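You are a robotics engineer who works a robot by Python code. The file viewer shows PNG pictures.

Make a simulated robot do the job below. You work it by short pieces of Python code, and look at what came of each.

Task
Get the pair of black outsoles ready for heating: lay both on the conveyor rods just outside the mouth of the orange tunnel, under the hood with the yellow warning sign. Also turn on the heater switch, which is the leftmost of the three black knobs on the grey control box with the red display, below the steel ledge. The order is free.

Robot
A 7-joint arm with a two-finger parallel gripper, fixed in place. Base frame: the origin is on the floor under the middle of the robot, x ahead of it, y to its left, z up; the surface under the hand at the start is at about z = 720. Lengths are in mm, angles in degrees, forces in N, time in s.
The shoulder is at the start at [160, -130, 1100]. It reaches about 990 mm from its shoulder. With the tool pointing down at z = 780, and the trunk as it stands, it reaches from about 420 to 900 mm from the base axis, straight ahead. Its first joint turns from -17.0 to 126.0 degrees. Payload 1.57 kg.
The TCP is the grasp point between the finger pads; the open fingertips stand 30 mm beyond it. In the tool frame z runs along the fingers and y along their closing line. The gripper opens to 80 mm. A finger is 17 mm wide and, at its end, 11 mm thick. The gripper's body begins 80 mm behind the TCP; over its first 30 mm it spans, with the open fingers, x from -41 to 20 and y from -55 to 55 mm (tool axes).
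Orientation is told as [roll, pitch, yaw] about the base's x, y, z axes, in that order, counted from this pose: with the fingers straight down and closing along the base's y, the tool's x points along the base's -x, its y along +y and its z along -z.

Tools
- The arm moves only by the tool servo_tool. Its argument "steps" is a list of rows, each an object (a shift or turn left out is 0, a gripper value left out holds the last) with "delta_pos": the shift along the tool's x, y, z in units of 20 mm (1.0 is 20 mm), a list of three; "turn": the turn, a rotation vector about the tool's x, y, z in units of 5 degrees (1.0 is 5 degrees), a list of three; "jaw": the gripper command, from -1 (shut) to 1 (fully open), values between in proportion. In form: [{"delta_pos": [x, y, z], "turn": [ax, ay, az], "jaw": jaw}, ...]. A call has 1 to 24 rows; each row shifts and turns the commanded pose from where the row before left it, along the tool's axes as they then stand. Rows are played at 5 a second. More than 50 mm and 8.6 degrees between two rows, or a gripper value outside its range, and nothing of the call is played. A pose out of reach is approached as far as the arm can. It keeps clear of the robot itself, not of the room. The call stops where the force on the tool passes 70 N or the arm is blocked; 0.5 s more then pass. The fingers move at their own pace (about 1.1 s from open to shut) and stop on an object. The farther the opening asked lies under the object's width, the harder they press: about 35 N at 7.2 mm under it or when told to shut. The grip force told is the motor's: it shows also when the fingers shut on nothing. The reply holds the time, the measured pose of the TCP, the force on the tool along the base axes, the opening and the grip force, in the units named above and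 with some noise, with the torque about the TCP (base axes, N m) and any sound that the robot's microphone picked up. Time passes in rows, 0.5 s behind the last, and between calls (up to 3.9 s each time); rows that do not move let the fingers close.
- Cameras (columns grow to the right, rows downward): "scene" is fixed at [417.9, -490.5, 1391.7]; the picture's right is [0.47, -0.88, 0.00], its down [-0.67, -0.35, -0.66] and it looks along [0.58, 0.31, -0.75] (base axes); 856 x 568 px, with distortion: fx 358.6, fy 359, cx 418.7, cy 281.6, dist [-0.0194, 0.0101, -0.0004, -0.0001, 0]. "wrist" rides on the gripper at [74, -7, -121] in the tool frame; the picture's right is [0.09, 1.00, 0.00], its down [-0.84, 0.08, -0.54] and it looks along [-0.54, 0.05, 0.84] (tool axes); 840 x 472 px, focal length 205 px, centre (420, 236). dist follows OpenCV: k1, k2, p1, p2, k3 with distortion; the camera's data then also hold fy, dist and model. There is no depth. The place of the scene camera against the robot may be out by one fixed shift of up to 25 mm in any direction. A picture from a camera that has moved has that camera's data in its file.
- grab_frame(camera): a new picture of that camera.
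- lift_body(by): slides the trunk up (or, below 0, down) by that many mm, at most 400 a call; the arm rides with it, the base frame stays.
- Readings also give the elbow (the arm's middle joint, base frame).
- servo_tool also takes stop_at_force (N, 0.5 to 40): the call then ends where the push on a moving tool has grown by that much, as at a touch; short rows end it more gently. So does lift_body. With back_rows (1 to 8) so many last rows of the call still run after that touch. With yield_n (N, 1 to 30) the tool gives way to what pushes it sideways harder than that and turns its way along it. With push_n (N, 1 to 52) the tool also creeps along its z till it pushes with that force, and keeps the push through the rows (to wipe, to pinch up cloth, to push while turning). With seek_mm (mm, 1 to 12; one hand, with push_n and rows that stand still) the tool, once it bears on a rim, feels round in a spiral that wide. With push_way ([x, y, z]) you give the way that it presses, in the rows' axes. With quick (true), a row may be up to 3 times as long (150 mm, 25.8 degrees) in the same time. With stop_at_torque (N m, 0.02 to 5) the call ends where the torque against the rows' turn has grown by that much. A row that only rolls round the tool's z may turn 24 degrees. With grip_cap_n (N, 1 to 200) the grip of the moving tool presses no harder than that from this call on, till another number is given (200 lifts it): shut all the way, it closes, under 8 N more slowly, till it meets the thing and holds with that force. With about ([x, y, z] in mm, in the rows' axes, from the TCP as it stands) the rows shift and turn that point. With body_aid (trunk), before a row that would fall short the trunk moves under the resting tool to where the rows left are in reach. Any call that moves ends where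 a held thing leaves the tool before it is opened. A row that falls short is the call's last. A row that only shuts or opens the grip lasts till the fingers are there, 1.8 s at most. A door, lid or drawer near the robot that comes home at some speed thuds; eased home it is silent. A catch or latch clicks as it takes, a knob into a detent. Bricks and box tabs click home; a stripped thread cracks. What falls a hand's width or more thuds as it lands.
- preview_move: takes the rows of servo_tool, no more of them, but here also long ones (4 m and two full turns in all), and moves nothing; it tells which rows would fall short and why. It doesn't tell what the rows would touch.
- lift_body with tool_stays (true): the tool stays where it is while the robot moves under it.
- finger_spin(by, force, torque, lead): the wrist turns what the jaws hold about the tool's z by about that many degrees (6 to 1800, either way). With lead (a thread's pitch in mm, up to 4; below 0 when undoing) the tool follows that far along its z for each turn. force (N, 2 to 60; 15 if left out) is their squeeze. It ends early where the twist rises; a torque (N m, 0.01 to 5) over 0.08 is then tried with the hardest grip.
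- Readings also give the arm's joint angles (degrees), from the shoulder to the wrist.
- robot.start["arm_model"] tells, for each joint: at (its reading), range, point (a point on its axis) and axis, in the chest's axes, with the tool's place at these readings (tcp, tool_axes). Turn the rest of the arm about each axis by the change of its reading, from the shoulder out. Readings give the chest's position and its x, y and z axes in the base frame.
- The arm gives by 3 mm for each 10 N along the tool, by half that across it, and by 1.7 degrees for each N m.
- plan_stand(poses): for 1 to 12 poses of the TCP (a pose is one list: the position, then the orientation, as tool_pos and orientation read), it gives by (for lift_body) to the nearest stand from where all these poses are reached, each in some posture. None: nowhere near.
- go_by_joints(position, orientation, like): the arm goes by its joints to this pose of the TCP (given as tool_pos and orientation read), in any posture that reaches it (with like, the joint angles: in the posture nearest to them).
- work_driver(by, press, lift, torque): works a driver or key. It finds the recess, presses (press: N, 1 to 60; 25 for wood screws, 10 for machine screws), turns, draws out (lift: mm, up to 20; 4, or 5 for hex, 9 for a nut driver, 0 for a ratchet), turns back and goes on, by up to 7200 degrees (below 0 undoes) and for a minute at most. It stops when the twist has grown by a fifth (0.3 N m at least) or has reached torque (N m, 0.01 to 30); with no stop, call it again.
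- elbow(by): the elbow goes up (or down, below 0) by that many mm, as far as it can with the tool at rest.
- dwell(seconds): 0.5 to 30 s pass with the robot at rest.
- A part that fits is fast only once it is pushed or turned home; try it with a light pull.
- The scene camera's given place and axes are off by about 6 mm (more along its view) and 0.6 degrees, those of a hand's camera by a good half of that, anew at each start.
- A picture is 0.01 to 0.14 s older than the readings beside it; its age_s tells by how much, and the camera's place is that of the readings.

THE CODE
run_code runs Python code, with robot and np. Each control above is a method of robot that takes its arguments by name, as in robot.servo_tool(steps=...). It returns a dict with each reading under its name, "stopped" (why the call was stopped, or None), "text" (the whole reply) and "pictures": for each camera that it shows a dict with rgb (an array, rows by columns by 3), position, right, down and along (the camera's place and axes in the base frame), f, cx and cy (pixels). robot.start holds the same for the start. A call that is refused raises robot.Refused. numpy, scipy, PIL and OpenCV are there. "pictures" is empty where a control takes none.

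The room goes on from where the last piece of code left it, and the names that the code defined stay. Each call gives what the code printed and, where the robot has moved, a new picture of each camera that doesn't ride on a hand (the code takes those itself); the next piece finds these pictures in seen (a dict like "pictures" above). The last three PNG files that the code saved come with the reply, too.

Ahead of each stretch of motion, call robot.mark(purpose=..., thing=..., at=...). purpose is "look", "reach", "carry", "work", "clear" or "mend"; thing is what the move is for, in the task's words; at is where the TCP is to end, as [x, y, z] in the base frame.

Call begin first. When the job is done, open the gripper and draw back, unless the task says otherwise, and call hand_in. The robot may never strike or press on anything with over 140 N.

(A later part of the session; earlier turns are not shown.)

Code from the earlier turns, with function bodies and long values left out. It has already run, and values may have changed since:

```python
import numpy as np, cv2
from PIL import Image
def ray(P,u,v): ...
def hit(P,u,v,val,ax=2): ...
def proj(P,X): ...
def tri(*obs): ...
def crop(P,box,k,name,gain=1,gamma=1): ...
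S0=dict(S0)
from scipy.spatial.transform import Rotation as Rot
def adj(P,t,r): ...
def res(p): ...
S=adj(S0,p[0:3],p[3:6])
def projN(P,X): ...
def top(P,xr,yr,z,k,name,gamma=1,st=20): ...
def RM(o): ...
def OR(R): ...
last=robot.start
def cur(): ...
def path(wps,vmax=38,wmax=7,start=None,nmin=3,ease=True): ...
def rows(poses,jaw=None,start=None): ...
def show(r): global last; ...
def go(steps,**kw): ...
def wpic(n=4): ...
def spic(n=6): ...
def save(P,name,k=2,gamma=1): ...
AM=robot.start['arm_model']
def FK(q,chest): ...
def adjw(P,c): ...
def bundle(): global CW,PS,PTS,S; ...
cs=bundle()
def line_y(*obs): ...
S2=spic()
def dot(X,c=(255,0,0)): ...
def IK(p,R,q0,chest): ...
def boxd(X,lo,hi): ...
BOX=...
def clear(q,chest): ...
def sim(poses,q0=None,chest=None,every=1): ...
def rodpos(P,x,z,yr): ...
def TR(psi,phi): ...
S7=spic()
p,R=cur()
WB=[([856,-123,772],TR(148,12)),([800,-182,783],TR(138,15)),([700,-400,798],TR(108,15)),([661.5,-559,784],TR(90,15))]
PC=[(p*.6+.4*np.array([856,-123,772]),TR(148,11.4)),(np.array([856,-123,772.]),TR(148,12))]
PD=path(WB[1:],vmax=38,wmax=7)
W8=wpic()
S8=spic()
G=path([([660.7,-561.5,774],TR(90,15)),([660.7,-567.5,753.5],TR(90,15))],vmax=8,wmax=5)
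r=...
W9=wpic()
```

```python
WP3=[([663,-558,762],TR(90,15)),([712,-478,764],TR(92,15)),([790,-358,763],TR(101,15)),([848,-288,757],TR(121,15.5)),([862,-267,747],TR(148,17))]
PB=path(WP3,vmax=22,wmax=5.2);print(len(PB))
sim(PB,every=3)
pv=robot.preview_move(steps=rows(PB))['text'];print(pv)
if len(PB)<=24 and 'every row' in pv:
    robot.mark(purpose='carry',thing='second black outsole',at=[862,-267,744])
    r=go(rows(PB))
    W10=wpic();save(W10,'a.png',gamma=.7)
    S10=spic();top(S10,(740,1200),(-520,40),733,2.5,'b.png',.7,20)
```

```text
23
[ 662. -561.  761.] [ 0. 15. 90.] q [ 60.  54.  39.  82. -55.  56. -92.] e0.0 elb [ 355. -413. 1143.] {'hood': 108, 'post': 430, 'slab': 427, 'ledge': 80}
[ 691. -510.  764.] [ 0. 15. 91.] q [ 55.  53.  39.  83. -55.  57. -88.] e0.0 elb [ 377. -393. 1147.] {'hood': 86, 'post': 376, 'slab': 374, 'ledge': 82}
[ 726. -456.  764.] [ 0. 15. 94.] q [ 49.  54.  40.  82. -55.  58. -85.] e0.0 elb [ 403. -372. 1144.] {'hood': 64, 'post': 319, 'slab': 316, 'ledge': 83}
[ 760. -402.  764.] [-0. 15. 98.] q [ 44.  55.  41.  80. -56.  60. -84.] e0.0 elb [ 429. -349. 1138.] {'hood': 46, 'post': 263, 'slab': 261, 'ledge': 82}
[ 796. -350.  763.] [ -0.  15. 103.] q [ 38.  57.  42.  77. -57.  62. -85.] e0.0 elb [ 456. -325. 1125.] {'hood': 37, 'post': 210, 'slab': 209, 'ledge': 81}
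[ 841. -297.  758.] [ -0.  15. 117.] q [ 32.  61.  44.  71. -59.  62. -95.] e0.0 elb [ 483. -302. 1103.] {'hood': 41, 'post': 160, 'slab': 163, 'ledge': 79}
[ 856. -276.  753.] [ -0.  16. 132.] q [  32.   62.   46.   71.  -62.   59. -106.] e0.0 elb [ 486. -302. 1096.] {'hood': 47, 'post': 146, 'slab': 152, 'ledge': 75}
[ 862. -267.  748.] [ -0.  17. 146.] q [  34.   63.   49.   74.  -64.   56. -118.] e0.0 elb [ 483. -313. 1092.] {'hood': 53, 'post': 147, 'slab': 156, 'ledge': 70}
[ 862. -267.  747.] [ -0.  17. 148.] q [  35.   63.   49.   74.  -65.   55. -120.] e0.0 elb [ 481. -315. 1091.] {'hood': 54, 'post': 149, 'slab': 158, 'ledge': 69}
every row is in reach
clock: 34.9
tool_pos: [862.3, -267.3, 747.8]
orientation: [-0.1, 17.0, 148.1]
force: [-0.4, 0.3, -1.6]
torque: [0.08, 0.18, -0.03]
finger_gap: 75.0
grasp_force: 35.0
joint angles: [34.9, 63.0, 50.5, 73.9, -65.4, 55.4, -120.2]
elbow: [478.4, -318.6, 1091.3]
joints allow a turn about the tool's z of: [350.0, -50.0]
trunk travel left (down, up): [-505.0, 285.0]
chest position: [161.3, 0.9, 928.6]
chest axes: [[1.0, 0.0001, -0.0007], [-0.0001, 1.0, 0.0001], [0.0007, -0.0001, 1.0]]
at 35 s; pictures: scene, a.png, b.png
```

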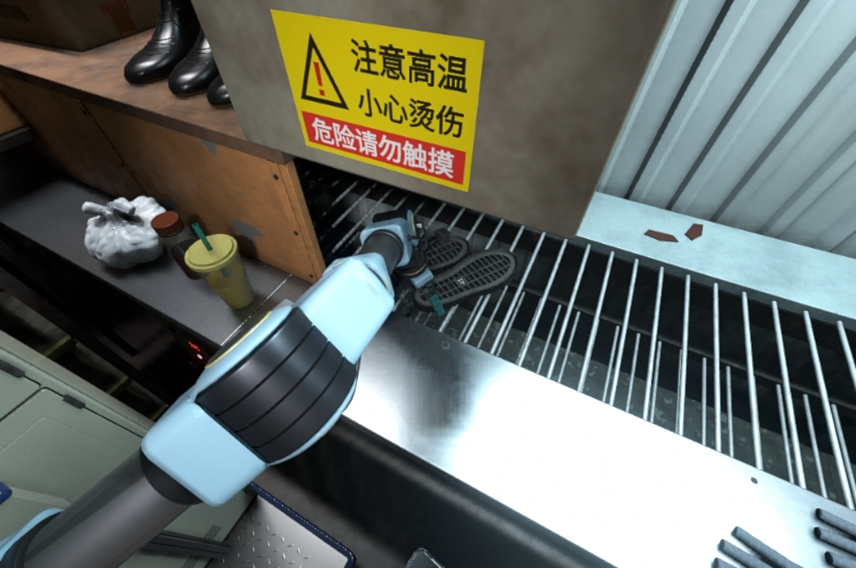

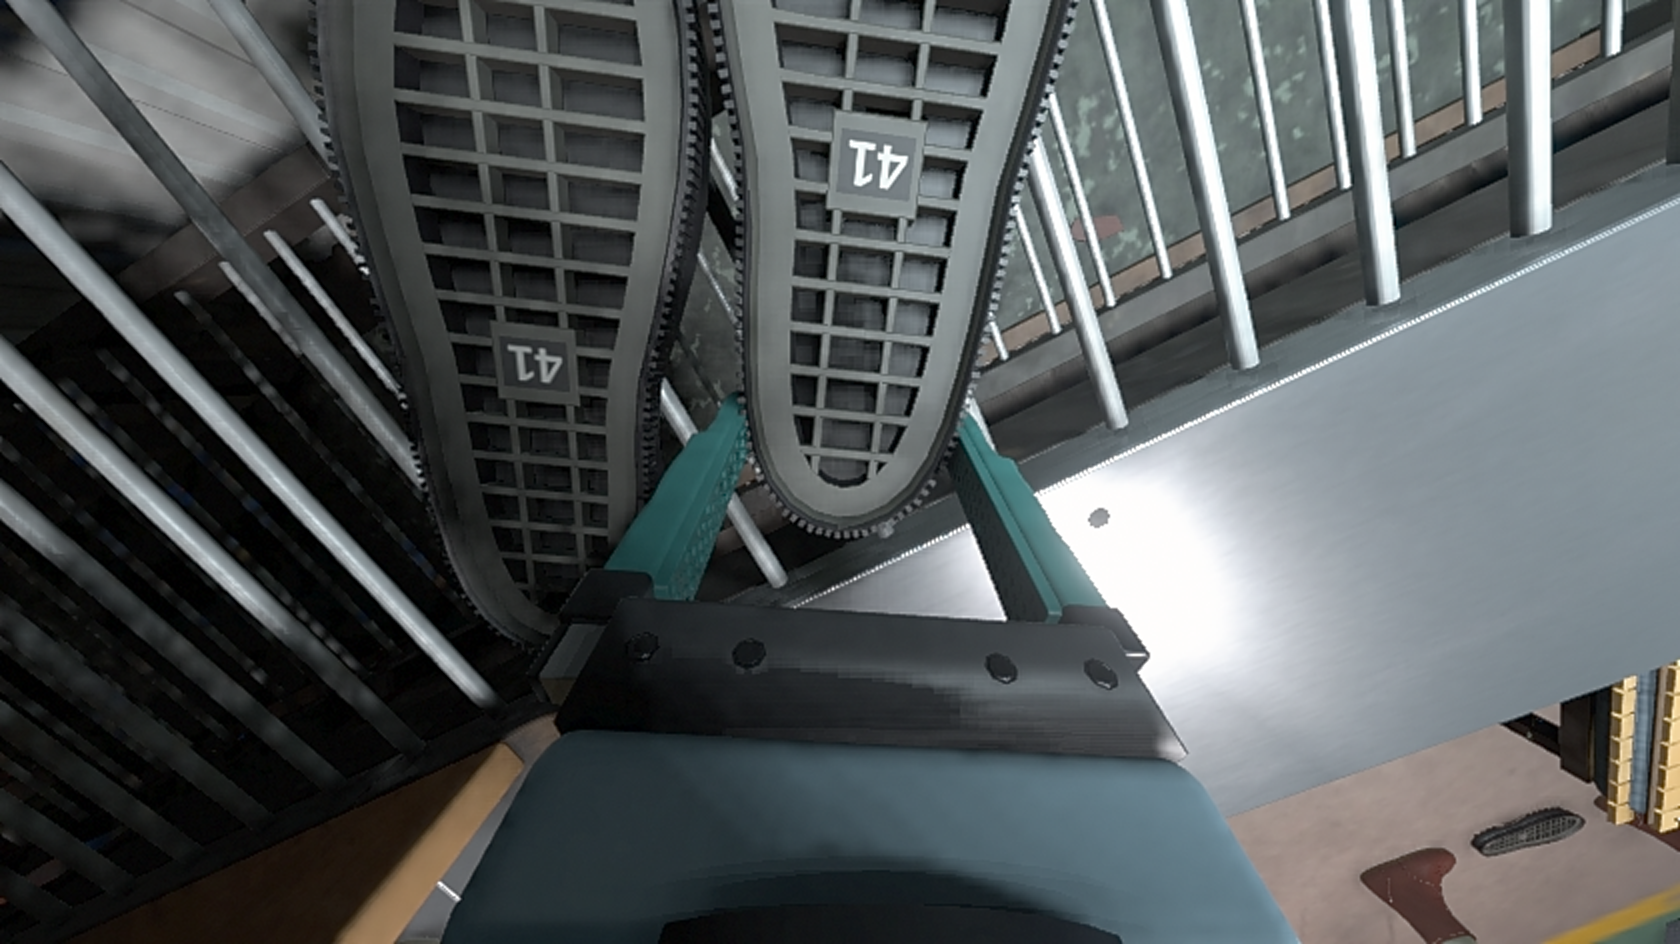

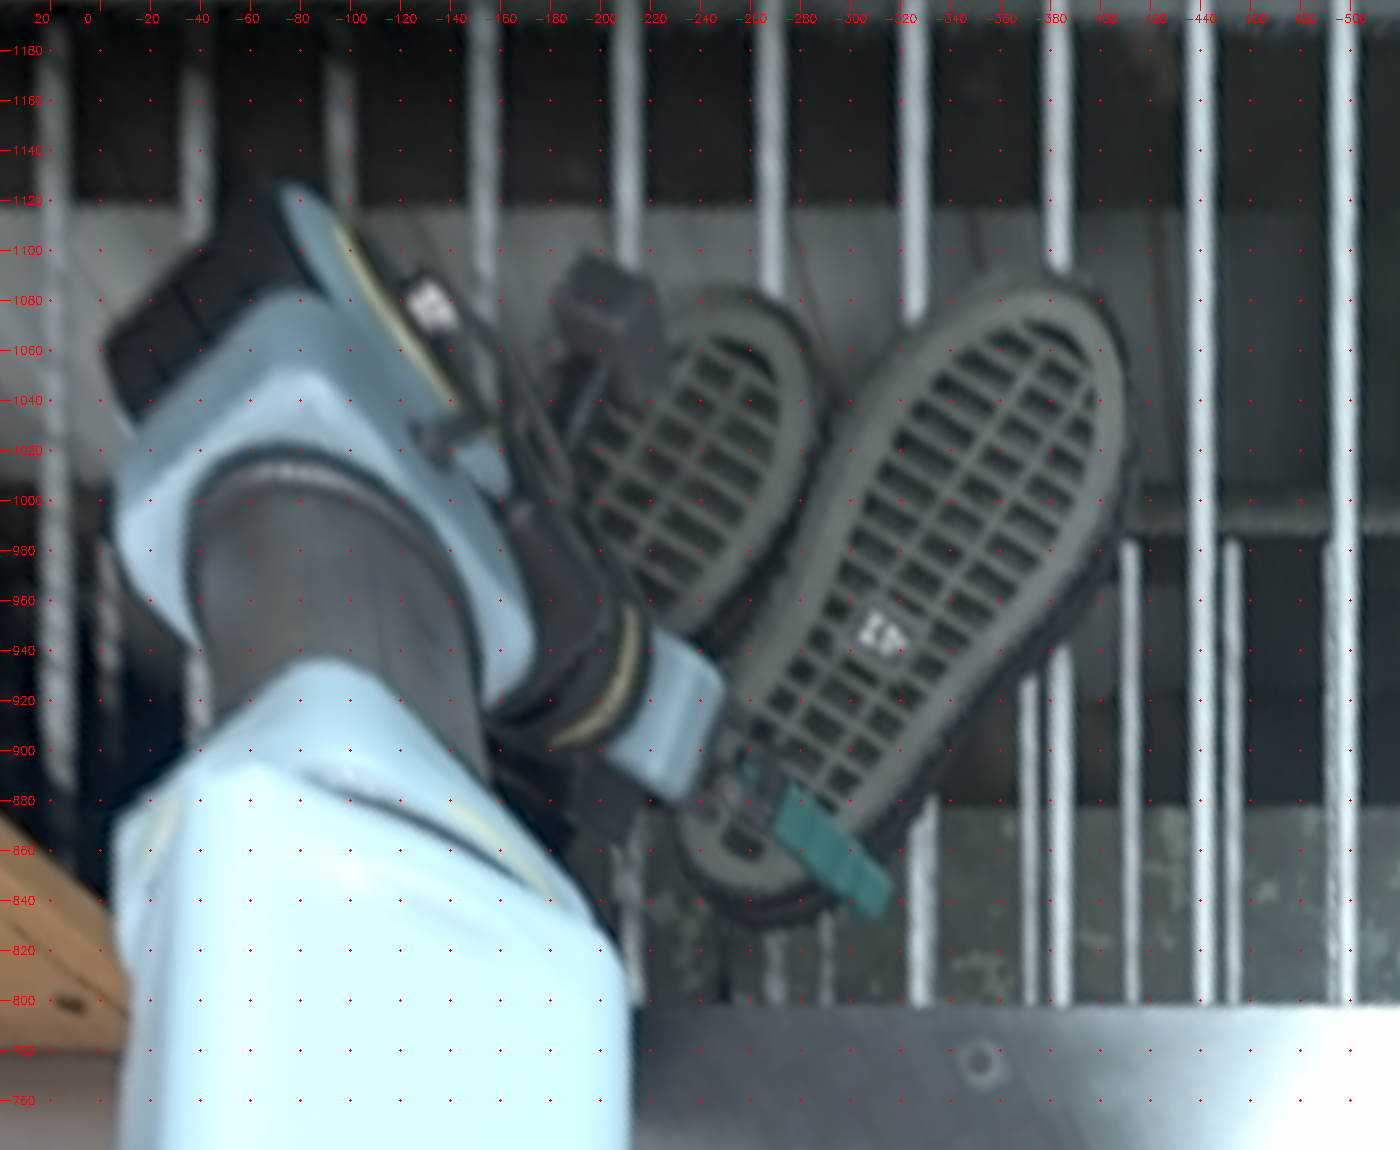

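```python
p,R=cur()
robot.mark(purpose='carry',thing='second black outsole',at=[862,-275,744])
r=go(rows([(p+[0,-4,-1],R),(p+[0,-8,-2],R),(p+[0,-8,-4],R)]),stop_at_force=6)
SS=dict(S);SS['rgb']=(S0['rgb']*2+S8['rgb']+S2['rgb'])/4
crop(SS,(140,300,320,440),8,'a.png',4,.6)
def front(P,x,yr,zr,k,name,gain=1,gamma=1,st=20):
    zs=np.arange(zr[1],zr[0],-1/k);ys=np.arange(yr[1],yr[0],-1/k)
    Y,Z=np.meshgrid(ys,zs);G=np.stack([np.full_like(Y,x),Y,Z],-1)
    u,v=projN(P,G)
    im=cv2.remap(np.float32(P['rgb']),u.astype(np.float32),v.astype(np.float32),cv2.INTER_CUBIC)
    im=(np.clip(im/255*gain,0,1)**gamma*255).astype(np.uint8)
    for z in range((zr[0]//st+1)*st,zr[1],st):
        r=int((zr[1]-z)*k);cv2.putText(im,str(z),(2,r+4),0,.38,(0,255,0),1)
        for y in range((yr[0]//st+1)*st,yr[1],st):cv2.circle(im,(int((yr[1]-y)*k),r),1,(0,255,0),-1)
    for y in range((yr[0]//st+1)*st,yr[1],st):
        c=int((yr[1]-y)*k);cv2.putText(im,str(y),(c-12,12),0,.38,(0,255,0),1)
    Image.fromarray(im).save(name)
front(SS,560,(-100,500),(250,740),2,'b.png',3,.6,50)
for uv in [(282,411),(297,397),(270,403),(235,359),(144,308)]:print(uv,[hit(S,*uv,x,0) for x in (550,560,570,580)])
```

```text
clock: 35.8
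tool_pos: [861.6, -274.7, 744.1]
orientation: [-0.1, 17.7, 148.7]
force: [0.8, 0.5, 0.2]
torque: [-0.15, -0.11, 0.19]
finger_gap: 75.0
grasp_force: 34.7
joint angles: [35.6, 63.1, 50.1, 74.5, -66.0, 54.2, -120.7]
elbow: [481.3, -321.7, 1088.4]
joints allow a turn about the tool's z of: [360.0, -50.0]
trunk travel left (down, up): [-505.0, 285.0]
chest position: [161.2, 0.9, 928.6]
chest axes: [[1.0, 0.0001, -0.0007], [-0.0001, 1.0, 0.0001], [0.0007, -0.0001, 1.0]]
(282, 411) [array([550. , -28. , 502.2]), array([560. ,   7.4, 435.4]), array([570. ,  42.8, 368.6]), array([580. ,  78.2, 301.8])]
(297, 397) [array([ 550. , -153.2,  725.6]), array([ 560. , -127.5,  676.1]), array([ 570. , -101.8,  626.5]), array([580. , -76. , 576.9])]
(270, 403) [array([550. ,   7. , 511.7]), array([560. ,  45. , 445.6]), array([570. ,  83.1, 379.6]), array([580. , 121.2, 313.5])]
(235, 359) [array([550. ,  -1.9, 741.8]), array([560. ,  35.5, 693.4]), array([570. ,  72.9, 645.1]), array([580. , 110.3, 596.8])]
(144, 308) [array([550. , 292.7, 726.4]), array([560. , 352.8, 676.8]), array([570. , 412.9, 627.3]), array([580. , 473. , 577.8])]
at 36 s; pictures: scene, a.png, b.png
```

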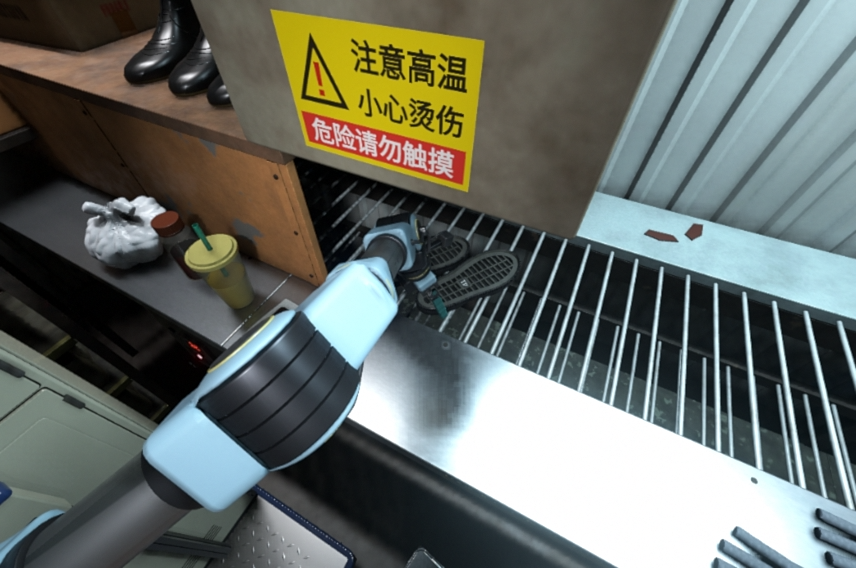

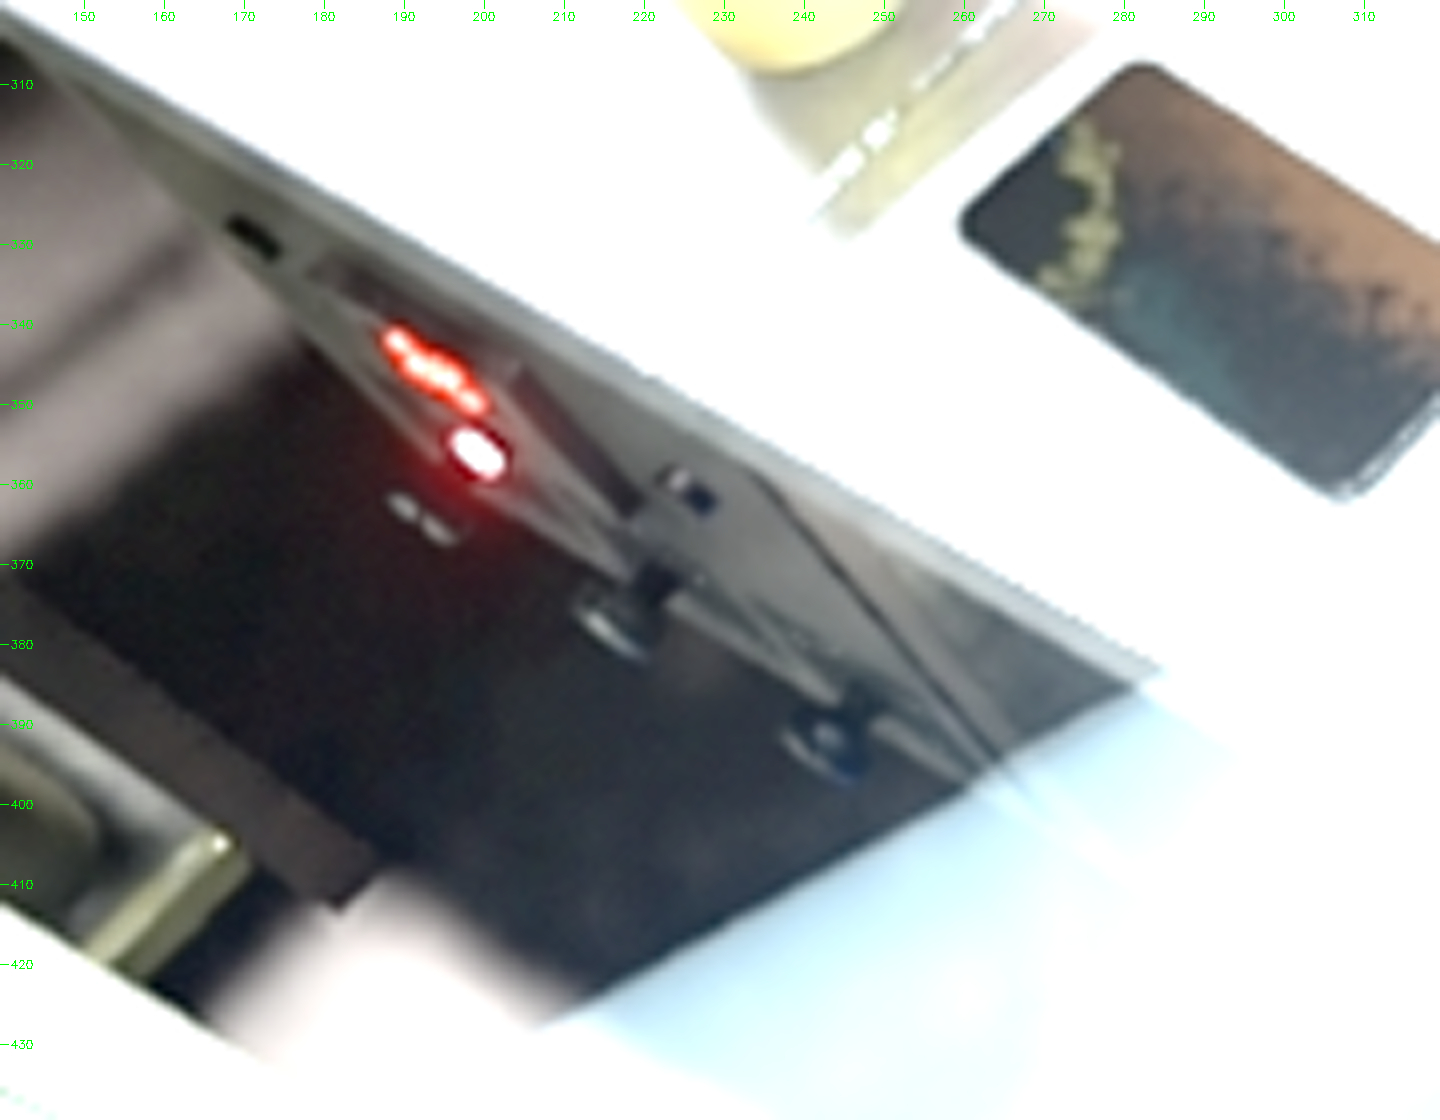

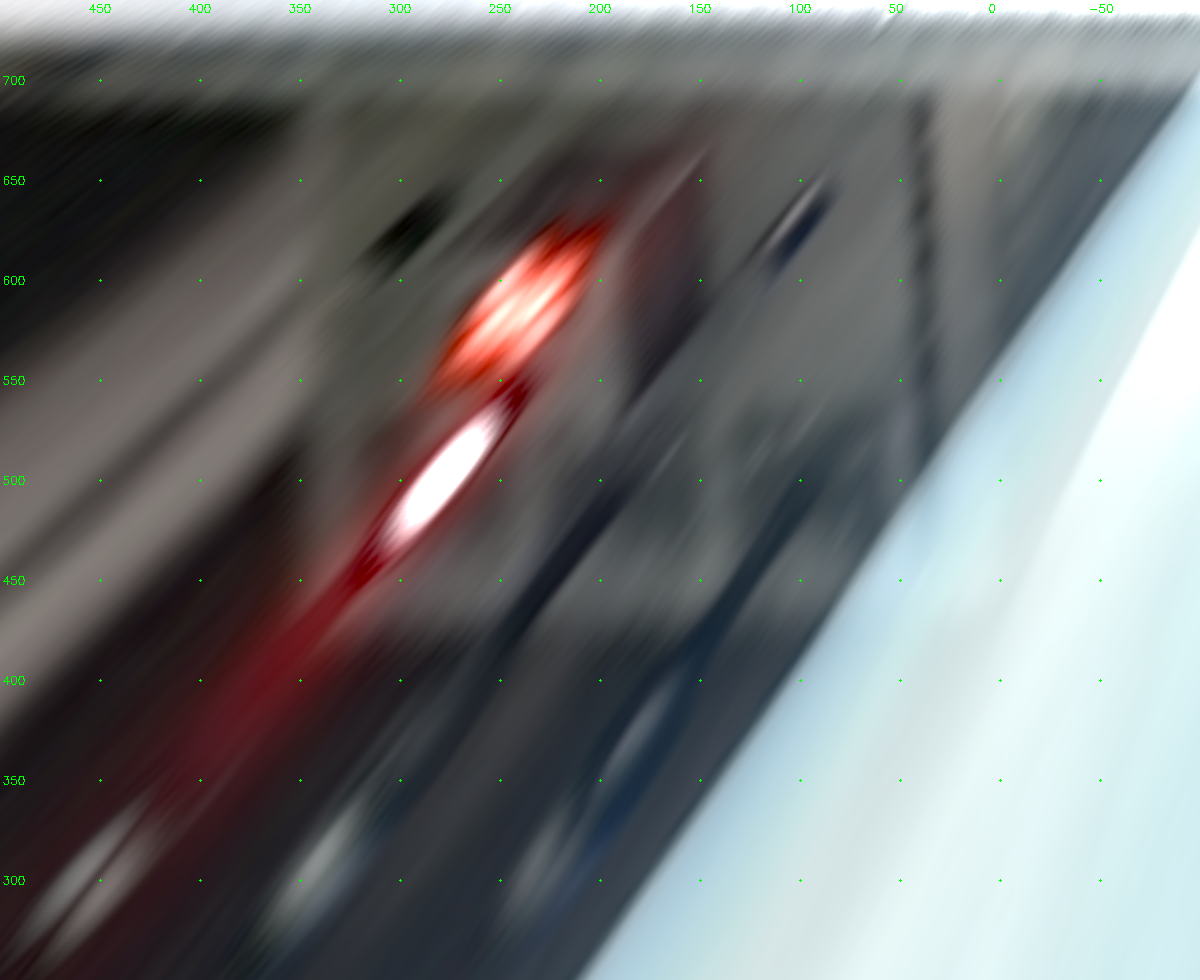

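```python
w8=adjw(W8,CW)
print('base corner',tri((S,353,557),(w8,656,267)))
zb=tri((S,353,557),(w8,656,267))[0][2]
for uv in [(255,493),(228,552),(207,455)]:print(uv,hit(S,*uv,zb))
def TK(roll,yaw=0,pit=0):
    # tool z along +x; roll 0 = camera up, + = clockwise seen from the robot
    B=np.array([[0,0,1],[0,-1,0],[1,0,0]],float)
    return Rot.from_euler('z',yaw,degrees=True).as_matrix()@Rot.from_euler('y',pit,degrees=True).as_matrix()@Rot.from_euler('x',roll,degrees=True).as_matrix()@B
import warnings;warnings.filterwarnings('ignore')
for roll in (0,90,180,-90):
  for K in ([515,270,500],[470,270,500],[525,320,440]):
    print(roll,K,OR(TK(roll)),robot.plan_stand(poses=[[float(a) for a in list(K)+list(OR(TK(roll)))]])['text'].replace('\n',' | '))
```

```text
base corner (array([ 389.8, -446. ,  713.5]), [66.2, 66.2])
(255, 493) [ 394.9 -192.5  713.5]
(228, 552) [ 319.  -212.8  713.5]
(207, 455) [398.8 -77.  713.5]
0 [515, 270, 500] [180.  90.   0.] by: None
0 [470, 270, 500] [180.  90.   0.] by: None
0 [525, 320, 440] [180.  90.   0.] by: None
90 [515, 270, 500] [-90.   0.  90.] by: None
90 [470, 270, 500] [-90.   0.  90.] by: None
90 [525, 320, 440] [-90.   0.  90.] by: None
180 [515, 270, 500] [  0. -90.   0.] by: None
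180 [470, 270, 500] [  0. -90.   0.] by: None
180 [525, 320, 440] [  0. -90.   0.] by: None
-90 [515, 270, 500] [ 90.   0. -90.] by: None
-90 [470, 270, 500] [ 90.   0. -90.] by: None
-90 [525, 320, 440] [ 90.   0. -90.] by: None
at 36 s; pictures: scene
```

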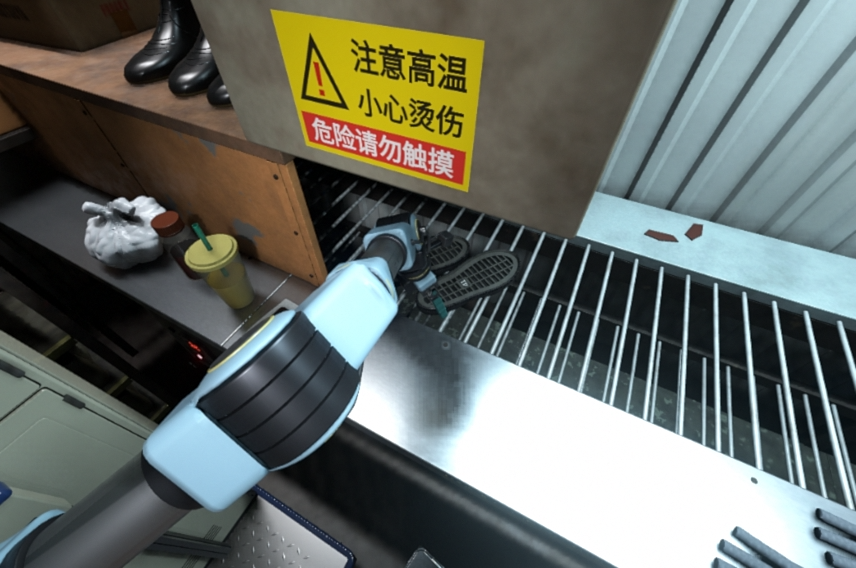

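```python
e=line_y((S,300,519),(S,240,477),(cs['0'],420,10),(cs['0'],470,14));print('base front',e)
zb=e[1]
for uv in [(255,493),(228,552),(207,455),(353,557)]:print(uv,hit(S,*uv,zb))
for uv in [(656,267),(628,332),(585,332),(535,259)]:print('w8',uv,hit(w8,*uv,zb))
crop(S0,(0,300,380,568),4,'a.png',1.3,.7)
K=np.array([545,270,500.])
import time;t0=time.time()
for pit in (0,20,40,60,75):
    s=''
    for yaw in (0,15,30,45,60,75):
        R=TK(0,yaw,pit);P=K-R[:,2]*25
        s+='%10s'%str(robot.plan_stand(poses=[[float(a) for a in list(P)+list(OR(R))]])['by'])
    print(pit,s,round(time.time()-t0))
```

```text
base front [382.9  99.9]
(255, 493) [371.2  83.3  99.9]
(228, 552) [224.3  44.   99.9]
(207, 455) [378.6 306.8  99.9]
(353, 557) [ 382.6 -279.5   99.9]
w8 (656, 267) [-435.4 -271.5   99.9]
w8 (628, 332) [-458.3   92.    99.9]
w8 (585, 332) [-238.9  109.3   99.9]
w8 (535, 259) [ 121.3 -263.9   99.9]
0       None      None      None      None      None       0.0 1
20       None      None      None      None       0.0       0.0 1
40       None      None      None      None       0.0       0.0 2
60       None       0.0       0.0       0.0       0.0       0.0 3
75        0.0       0.0       0.0       0.0       0.0       0.0 4
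at 36 s; pictures: scene, a.png
```

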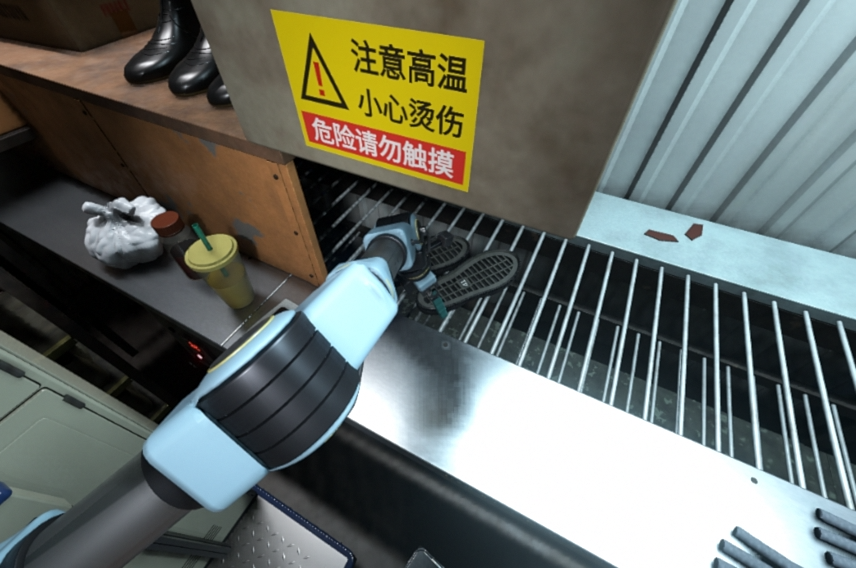

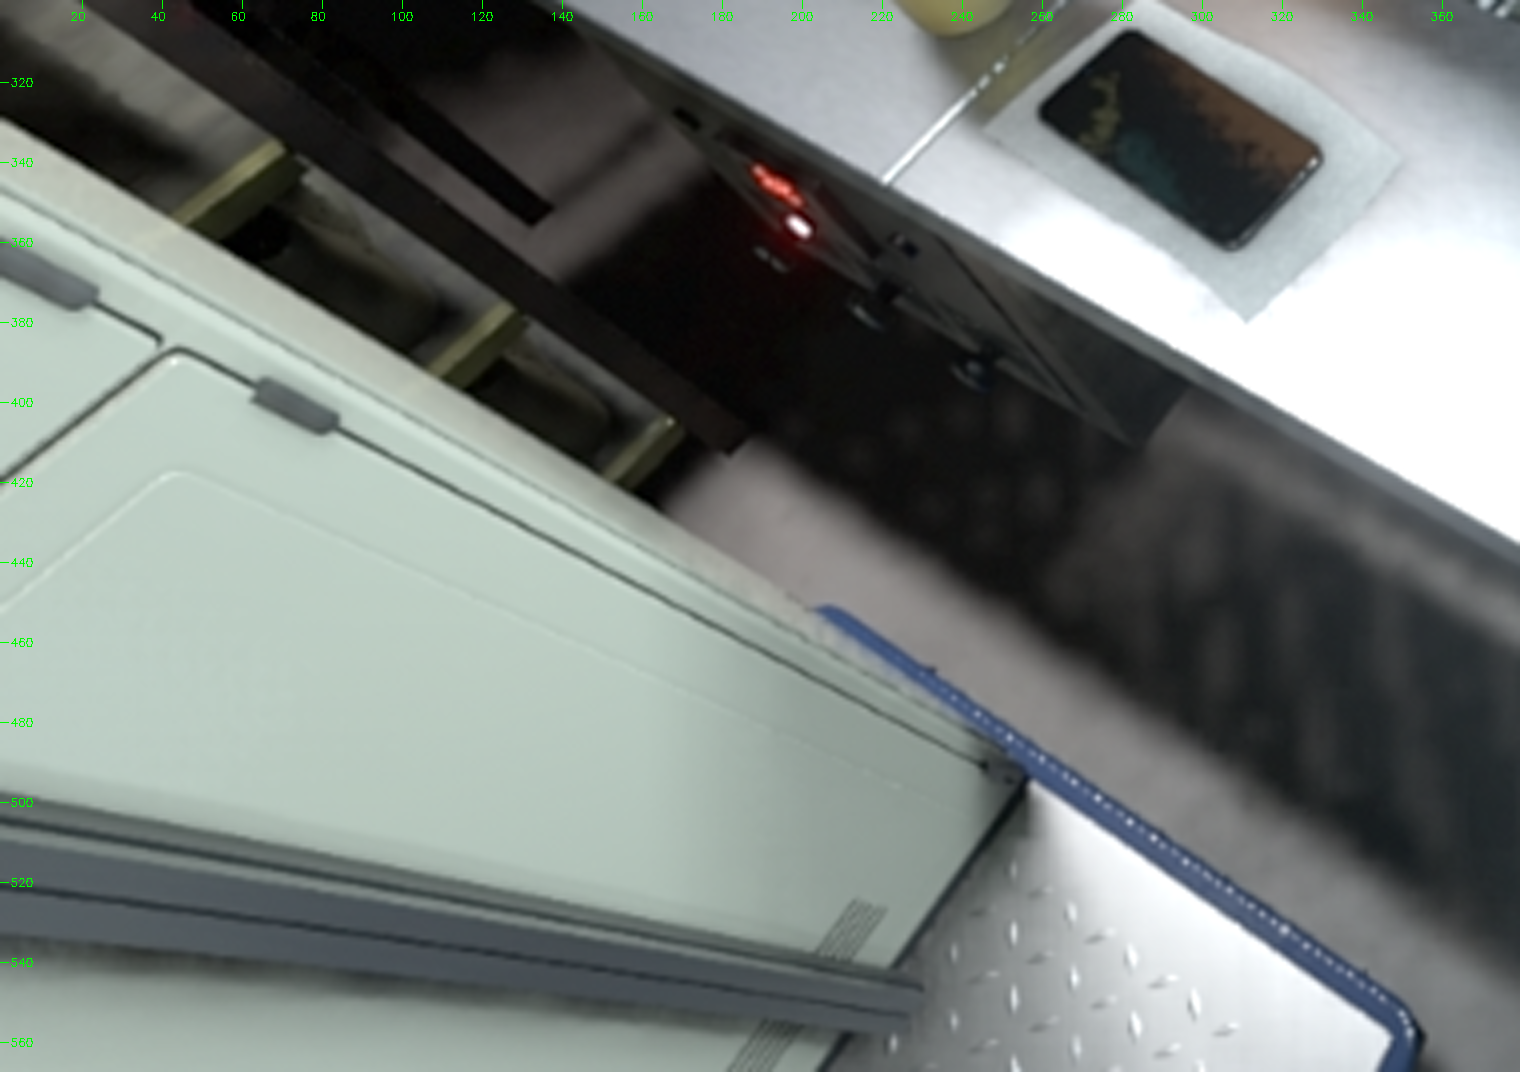

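```python
BOX['col']=([-450,80,100],[375,310,1700]);BOX['box']=([555,-5,420],[800,350,700]);BOX['cup']=([625,75,720],[730,320,945]);BOX['ledge']=([560,-2000,685],[806,2000,720])
def clear(q,chest):
    t,R,pts=FK(q,chest);w=pts[5];a=(pts[4]-w)/np.linalg.norm(pts[4]-w)
    sp=[(w,45),(w+a*35,52),(w+a*70,35),(w+a*110,35),(w+a*160,55),(w+a*230,60),(w+a*300,62),(pts[3],70),(w+R[:,2]*60,48),(t+R@[0,0,-125],45),(t+R@[80,-7,-125],22)]
    sp+=[(t+R@[x,y,z],0) for x in(-41,20) for y in(-55,55) for z in(-80,-110)]+[(t+R@[x,y,30],0) for x in(-8.5,8.5) for y in(-51,51)]
    d={k:round(min(boxd(c,*b)-r for c,r in sp)) for k,b in BOX.items()}
    return {k:v for k,v in d.items() if v<60},pts
p,R=cur()
UP=[(p+[-1.5,1,13],R),(np.array([855,-271,777.]),R)]
WK=[([770,-245,795],TR(128,14)),([640,-130,815],TR(75,0)),([545,30,810],TR(28,-13)),([520,200,740],TR(3,-20)),([518,262,660],TR(0,-20))]
PK=path(WK,vmax=44,wmax=8,start=UP[-1]);print(len(PK))
q=sim(UP+PK)
print(robot.preview_move(steps=rows(UP[-1:]+PK[:23]))['text'])
```

```text
24
[ 860. -274.  757.] [ -0.  18. 149.] q [  36.   62.   51.   75.  -65.   55. -121.] e0.0 elb [ 475. -321. 1097.] {'hood': 45, 'ledge': 29}
[ 855. -271.  777.] [ -0.  18. 149.] q [  37.   60.   52.   76.  -64.   56. -121.] e0.0 elb [ 468. -321. 1110.] {'hood': 26, 'ledge': 35}
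[ 839. -267.  780.] [ -0.  17. 145.] q [  37.   58.   51.   79.  -64.   56. -116.] e0.0 elb [ 461. -321. 1122.] {'hood': 23, 'ledge': 30}
[ 810. -260.  787.] [ -0.  16. 139.] q [  38.   54.   50.   85.  -62.   56. -108.] e0.0 elb [ 448. -317. 1144.] {'hood': 22, 'ledge': 35}
[ 780. -249.  793.] [ -0.  15. 131.] q [ 38.  50.  49.  90. -59.  56. -99.] e0.0 elb [ 435. -309. 1166.] {'hood': 28, 'ledge': 42}
[ 756. -238.  798.] [ -1.  13. 123.] q [ 38.  48.  49.  94. -56.  56. -91.] e0.0 elb [ 425. -303. 1182.] {'hood': 36, 'ledge': 46}
[ 734. -224.  802.] [ -1.  11. 116.] q [ 39.  45.  49.  97. -53.  56. -84.] e0.0 elb [ 416. -297. 1195.] {'hood': 41, 'ledge': 50}
[ 715. -209.  806.] [ -2.   9. 108.] q [ 39.  43.  49. 100. -49.  55. -76.] e0.0 elb [ 407. -290. 1207.] {'hood': 48, 'ledge': 53}
[ 697. -193.  809.] [ -2.   7. 101.] q [ 38.  41.  48. 103. -46.  54. -69.] e0.0 elb [ 399. -282. 1218.] {'hood': 56, 'ledge': 57}
[ 679. -176.  812.] [-1.  5. 93.] q [ 38.  39.  48. 105. -42.  53. -62.] e0.0 elb [ 392. -274. 1228.] {}
[ 663. -157.  814.] [-1.  3. 85.] q [ 38.  37.  48. 108. -38.  52. -56.] e0.0 elb [ 385. -266. 1237.] {}
[ 647. -138.  815.] [-0.  1. 78.] q [ 37.  35.  48. 111. -35.  50. -49.] e0.0 elb [ 378. -257. 1246.] {}
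[ 630. -118.  815.] [-0. -1. 70.] q [ 36.  32.  47. 114. -31.  46. -41.] e0.0 elb [ 368. -245. 1257.] {}
[612. -95. 815.] [-1. -3. 63.] q [ 34.  29.  47. 119. -28.  41. -33.] e0.0 elb [ 356. -229. 1269.] {}
[595. -72. 814.] [-1. -5. 55.] q [ 32.  26.  45. 123. -26.  36. -25.] e0.0 elb [ 344. -210. 1281.] {}
[578. -46. 813.] [-1. -8. 48.] q [ 27.  22.  43. 127. -23.  32. -16.] e0.0 elb [ 333. -189. 1290.] {}
[563. -19. 812.] [ -1. -10.  40.] q [ 21.  20.  40. 130. -21.  27.  -6.] e0.0 elb [ 323. -165. 1298.] {}
[551.  11. 811.] [ -0. -12.  33.] q [ 12.  18.  35. 132. -21.  23.   6.] e0.0 elb [ 314. -141. 1303.] {}
[542.  43. 809.] [ -0. -14.  26.] q [  0.  17.  27. 133. -22.  20.  19.] e0.0 elb [ 309. -112. 1305.] {'ledge': 58}
[534.  82. 799.] [ -0. -15.  20.] q [-16.  18.  17. 132. -28.  18.  38.] e0.0 elb [ 309.  -75. 1302.] {'ledge': 49, 'col': 27}
[528. 125. 782.] [ -0. -17.  14.] q [-34.  21.   5. 130. -34.  16.  56.] e0.0 elb [ 308.  -27. 1291.] {'ledge': 37, 'col': -17, 'box': 53}
[523. 166. 761.] [ -0. -18.   9.] q [-48.  26.  -4. 127. -37.  15.  71.] e0.0 elb [ 303.   26. 1274.] {'ledge': 20, 'col': -60, 'box': 37}
[520. 202. 739.] [  0. -20.   3.] q [-58.  31. -11. 123. -36.  15.  81.] e0.0 elb [ 295.   73. 1253.] {'ledge': 19, 'col': -63, 'box': 20}
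[519. 230. 709.] [ -0. -20.   2.] q [-61.  37. -12. 119. -36.  14.  85.] e0.0 elb [ 298.  107. 1227.] {'ledge': 22, 'col': -70, 'box': 17}
[518. 252. 678.] [  0. -20.   1.] q [-64.  43. -13. 115. -35.  13.  88.] e0.0 elb [ 301.  136. 1200.] {'ledge': 40, 'col': -70, 'box': 18}
[518. 262. 660.] [  0. -20.  -0.] q [-65.  46. -13. 113. -34.  13.  89.] e0.0 elb [ 303.  151. 1184.] {'ledge': 42, 'col': -70, 'box': 19}
every row is in reach
at 36 s; pictures: scene
```

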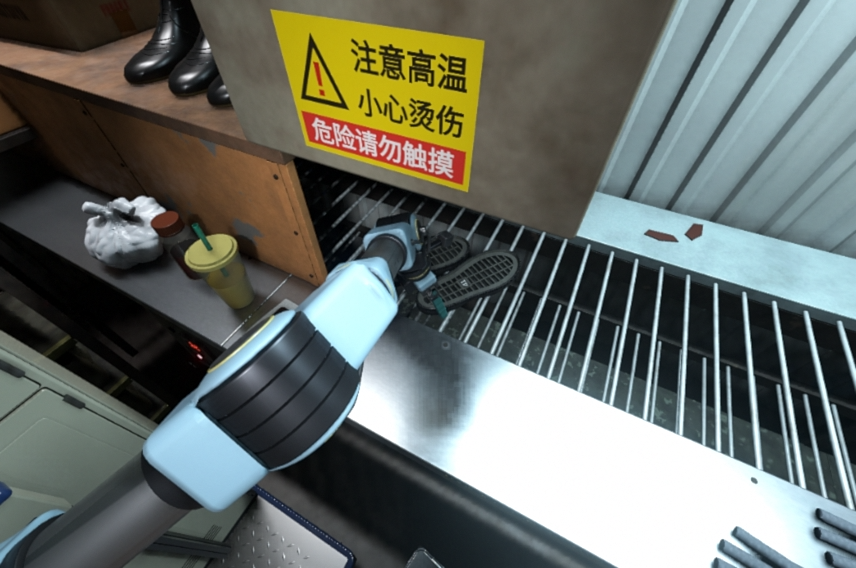

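```python
LIM=np.array(AM['range'],float)
def IK(p,R,q0,chest):
    q=np.clip(np.array(q0,float),LIM[:,0],LIM[:,1])
    def err(q):
        t,Q,_=FK(q,chest);return np.r_[p-t,Rot.from_matrix(R@Q.T).as_rotvec()*300]
    for it in range(40):
        e=err(q)
        if np.abs(e).max()<.05:break
        J=np.array([(e-err(q+d*.01))/.01 for d in np.eye(7)]).T
        for k in range(3):
            dq=J.T@np.linalg.solve(J@J.T+.05*np.eye(6),e)
            bad=((q<=LIM[:,0]+1e-6)&(dq<0))|((q>=LIM[:,1]-1e-6)&(dq>0))
            if not bad.any():break
            J[:,bad]=0
        q=np.clip(q+dq*min(1,6/np.abs(dq).max()),LIM[:,0],LIM[:,1])
    return q,np.abs(err(q)).max()
q=sim(UP+PK,every=2)
def KP(beta,alpha,K,d=22):
    # beta: 90 = from above, 0 = from the right; alpha: lean toward the box
    R=Rot.from_euler('x',90-beta,degrees=True).as_matrix()@RM([0,-alpha,0]);return np.array(K)-R[:,2]*d,R
K=[537,270,500]
sim([(np.array([518,266,590.]),TR(0,-20))]+[KP(b,20,K) for b in (90,100,110,120,100,80,60,45,30)],q)
```

```text
[ 860. -274.  757.] [ -0.  18. 149.] q [  36.   62.   51.   75.  -65.   55. -121.] e0.0 elb [ 475. -321. 1097.] {'hood': 45, 'ledge': 29}
[ 839. -267.  780.] [ -0.  17. 145.] q [  37.   58.   51.   79.  -64.   56. -116.] e0.0 elb [ 461. -321. 1122.] {'hood': 23, 'ledge': 30}
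[ 780. -249.  793.] [ -0.  15. 131.] q [ 39.  51.  50.  90. -60.  57. -99.] e0.0 elb [ 435. -312. 1164.] {'hood': 28, 'ledge': 42}
[ 734. -224.  802.] [ -1.  11. 116.] q [ 40.  46.  50.  97. -54.  57. -83.] e0.0 elb [ 416. -302. 1192.] {'hood': 41, 'ledge': 50}
[ 697. -193.  809.] [ -2.   7. 101.] q [ 40.  42.  51. 103. -47.  55. -68.] e0.0 elb [ 400. -290. 1214.] {'hood': 56, 'ledge': 57}
[ 663. -157.  814.] [-1.  3. 85.] q [ 39.  38.  51. 108. -41.  53. -54.] e0.0 elb [ 386. -275. 1232.] {}
[ 630. -118.  815.] [-0. -1. 70.] q [ 38.  33.  51. 114. -34.  47. -39.] e0.0 elb [ 369. -256. 1252.] {}
[595. -72. 814.] [-1. -5. 55.] q [ 35.  27.  50. 123. -30.  38. -21.] e0.0 elb [ 347. -224. 1276.] {}
[563. -19. 812.] [ -1. -10.  40.] q [ 26.  21.  46. 130. -27.  28.  -1.] e0.0 elb [ 327. -181. 1294.] {}
[542.  43. 809.] [ -0. -14.  26.] q [  8.  18.  36. 133. -30.  21.  27.] e0.0 elb [ 316. -128. 1302.] {'ledge': 58}
[528. 125. 782.] [ -0. -17.  14.] q [-15.  23.  27. 130. -54.  22.  74.] e0.0 elb [ 339.  -64. 1286.] {'ledge': 37, 'col': 5, 'box': 53}
[520. 202. 739.] [  0. -20.   3.] q [-15.  39.  42. 123. -79.  40. 114.] e0.0 elb [ 419.  -33. 1225.] {'ledge': 19, 'col': 6, 'box': 20}
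[518. 252. 678.] [  0. -20.   1.] q [-15.  56.  51. 115. -91.  54. 123.] e0.0 elb [ 490.  -10. 1132.] {'ledge': 40, 'col': 3, 'box': 18}
[518. 262. 660.] [  0. -20.  -0.] q [-15.  61.  53. 113. -94.  57. 125.] e0.0 elb [ 504.   -5. 1103.] {'ledge': 42, 'col': 3, 'box': 19}
[518. 266. 590.] [  0. -20.   0.] q [ -15.   73.   53.  110. -104.   61.  128.] e0.0 elb [ 530.    2. 1028.] {'ledge': 31, 'col': 3, 'box': 19, 'cup': 34}
[529. 270. 521.] [  0. -20.   0.] q [ -15.   83.   52.  104. -112.   62.  128.] e0.0 elb [541.   4. 957.] {'ledge': 39, 'col': 15, 'box': 7, 'cup': 8}
[529. 274. 520.] [-11. -20.   4.] q [ -15.   91.   61.   97. -110.   79.  117.] e0.0 elb [540.   8. 901.] {'ledge': 40, 'col': 15, 'box': 7, 'cup': 7}
[529. 277. 519.] [-21. -19.   7.] q [ -15.  107.   78.   89. -121.  103.  104.] e0.0 elb [520.   6. 802.] {'ledge': 0, 'col': 15, 'box': 7, 'cup': 24}
[529. 280. 518.] [-32. -17.  10.] q [ -15.  116.   87.   86. -131.  115.   94.] e20.1 elb [500.   2. 752.] {'ledge': -22, 'col': 18, 'box': -17, 'cup': 42}
[529. 274. 520.] [-11. -20.   4.] q [  -7.  119.   88.   97. -136.  106.  100.] e0.0 elb [506. -45. 736.] {'ledge': -27, 'col': 15, 'box': -27, 'cup': 52}
[529. 266. 520.] [ 11. -20.  -4.] q [   6.  124.   86.  109. -145.   92.  102.] e0.0 elb [ 496. -126.  703.] {'ledge': -17, 'col': 15, 'box': -6}
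[529. 260. 518.] [ 32. -17. -10.] q [  21.  131.   80.  117. -154.   74.  102.] e0.0 elb [ 454. -203.  661.] {'ledge': 28, 'col': 15, 'box': 7}
[529. 255. 515.] [ 47. -14. -14.] q [  34.  136.   74.  118. -159.   56.  100.] e0.0 elb [ 407. -249.  631.] {'ledge': 57, 'col': 15, 'box': 7}
[529. 252. 510.] [ 62. -10. -17.] q [  45.  140.   67.  116. -161.   36.   99.] e0.0 elb [ 360. -278.  610.] {'col': 15, 'box': 7}
at 36 s; pictures: none, as the robot has not moved
```

```python
robot.mark(purpose='clear',thing='second black outsole',at=[855,-271,777])
r=go([{'jaw':1},{}]+rows(UP))
WK=[([770,-245,795],TR(128,14)),([645,-125,812],TR(75,1)),([565,40,805],TR(26,-10)),([530,205,765],TR(2,-15)),([520,262,670],TR(0,-15))]
PK=path(WK,vmax=45,wmax=8.2);print(len(PK))
q=sim(PK,every=2)
pv=robot.preview_move(steps=rows(PK[:24]))['text'];print(pv)
```

```text
clock: 37.3
tool_pos: [856.5, -271.9, 777.3]
orientation: [-0.4, 17.1, 148.1]
force: [0.0, 1.2, 0.4]
torque: [0.0, -0.01, 0.04]
finger_gap: 79.8
grasp_force: 0.0
joint angles: [36.4, 60.2, 51.5, 75.2, -63.4, 56.4, -121.6]
elbow: [468.9, -318.5, 1107.2]
joints allow a turn about the tool's z of: [350.0, -50.0]
trunk travel left (down, up): [-505.0, 285.0]
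chest position: [161.2, 0.9, 928.6]
chest axes: [[1.0, 0.0, -0.0007], [0.0, 1.0, 0.0001], [0.0007, -0.0001, 1.0]]
24
[ 840. -268.  781.] [ -0.  17. 145.] q [  37.   58.   51.   79.  -63.   56. -117.] e0.0 elb [ 461. -320. 1121.] {'hood': 22, 'ledge': 30}
[ 778. -249.  794.] [ -0.  14. 130.] q [ 39.  50.  50.  90. -59.  57. -98.] e0.0 elb [ 434. -310. 1166.] {'hood': 28, 'ledge': 42}
[ 732. -222.  801.] [ -1.  11. 115.] q [ 39.  45.  50.  98. -54.  56. -82.] e0.0 elb [ 416. -298. 1194.] {'hood': 42, 'ledge': 49}
[ 696. -189.  807.] [ -2.   7. 100.] q [ 39.  41.  50. 103. -47.  55. -67.] e0.0 elb [ 402. -284. 1215.] {'hood': 58, 'ledge': 55}
[ 664. -151.  811.] [-1.  3. 85.] q [ 37.  38.  50. 108. -41.  53. -52.] e0.0 elb [ 390. -268. 1232.] {}
[ 634. -110.  812.] [-0. -0. 69.] q [ 35.  34.  49. 113. -35.  48. -36.] e0.0 elb [ 378. -248. 1249.] {}
[607. -63. 811.] [-1. -4. 54.] q [ 31.  29.  47. 120. -31.  40. -18.] e0.0 elb [ 363. -216. 1269.] {'ledge': 59}
[583. -11. 808.] [-1. -7. 39.] q [ 22.  25.  43. 125. -29.  33.   3.] e0.0 elb [ 351. -176. 1283.] {'ledge': 58, 'cup': 58}
[562.  51. 804.] [ -0. -10.  24.] q [  6.  22.  36. 127. -30.  27.  28.] e0.0 elb [ 343. -127. 1290.] {'ledge': 53, 'cup': 45}
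[542. 139. 789.] [ -0. -13.  12.] q [-15.  25.  27. 124. -40.  27.  61.] e0.0 elb [ 351.  -60. 1279.] {'ledge': 39, 'col': 16, 'box': 58, 'cup': 50}
[529. 213. 759.] [  0. -15.   2.] q [-15.  37.  42. 117. -63.  40.  99.] e0.0 elb [ 412.  -35. 1232.] {'ledge': 19, 'col': 17, 'box': 34}
[521. 255. 691.] [  0. -15.   0.] q [-15.  54.  50. 112. -80.  49. 114.] e0.0 elb [ 480.  -13. 1148.] {'ledge': 31, 'col': 14, 'box': 18}
[520. 262. 670.] [  0. -15.  -0.] q [-15.  58.  51. 111. -84.  52. 117.] e0.0 elb [ 495.   -9. 1122.] {'ledge': 43, 'col': 13, 'box': 19}
every row is in reach
at 37 s; pictures: scene
```

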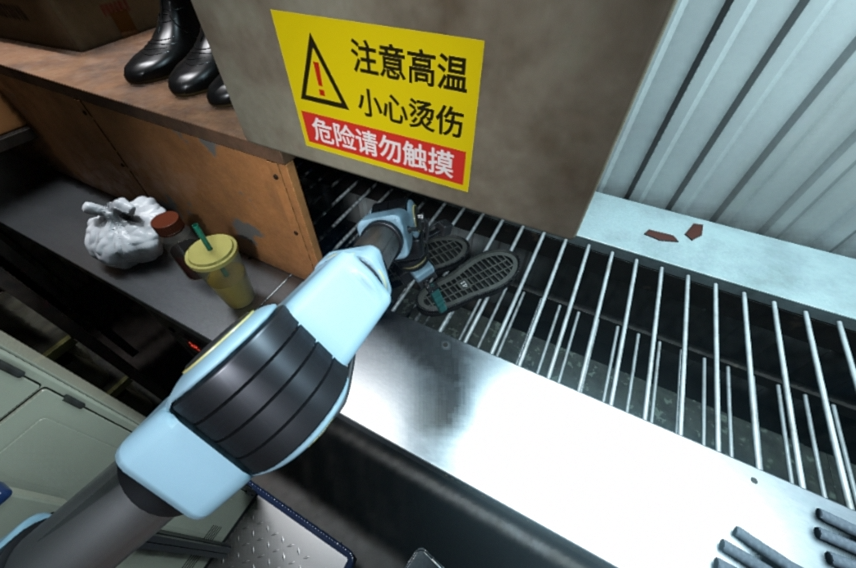

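```python
WK=[([770,-245,795],TR(128,14)),([645,-125,812],TR(75,1)),([568,40,805],TR(26,-10)),([527,215,765],TR(0,-15))]
PK=path(WK,vmax=42,wmax=8);print(len(PK))
robot.mark(purpose='reach',thing='heater switch (leftmost black knob)',at=[527,265,525])
r=go(rows(PK,1))
print(clear(last['joint angles'],np.array(last['chest position']))[0])
W11=wpic(8);save(W11,'a.png',gamma=.6)
S11=spic();top(S11,(740,1200),(-520,40),733,2.5,'b.png',.7,20)
```

```text
22
clock: 43.1
tool_pos: [527.3, 215.6, 764.4]
orientation: [-0.3, -14.7, 0.1]
force: [-0.4, -0.4, 0.5]
torque: [-0.02, 0.03, 0.03]
finger_gap: 79.8
grasp_force: 0.0
joint angles: [2.3, 57.8, 72.5, 116.4, -81.3, 66.7, 109.6]
elbow: [506.7, -106.7, 1134.9]
joints allow a turn about the tool's z of: [60.0, -280.0]
trunk travel left (down, up): [-505.0, 285.0]
chest position: [160.5, 0.7, 927.6]
chest axes: [[1.0, 0.0, -0.0006], [0.0, 1.0, -0.0004], [0.0006, 0.0004, 1.0]]
{'ledge': 24, 'col': 21, 'box': 38}
at 43 s; pictures: scene, a.png, b.png
```

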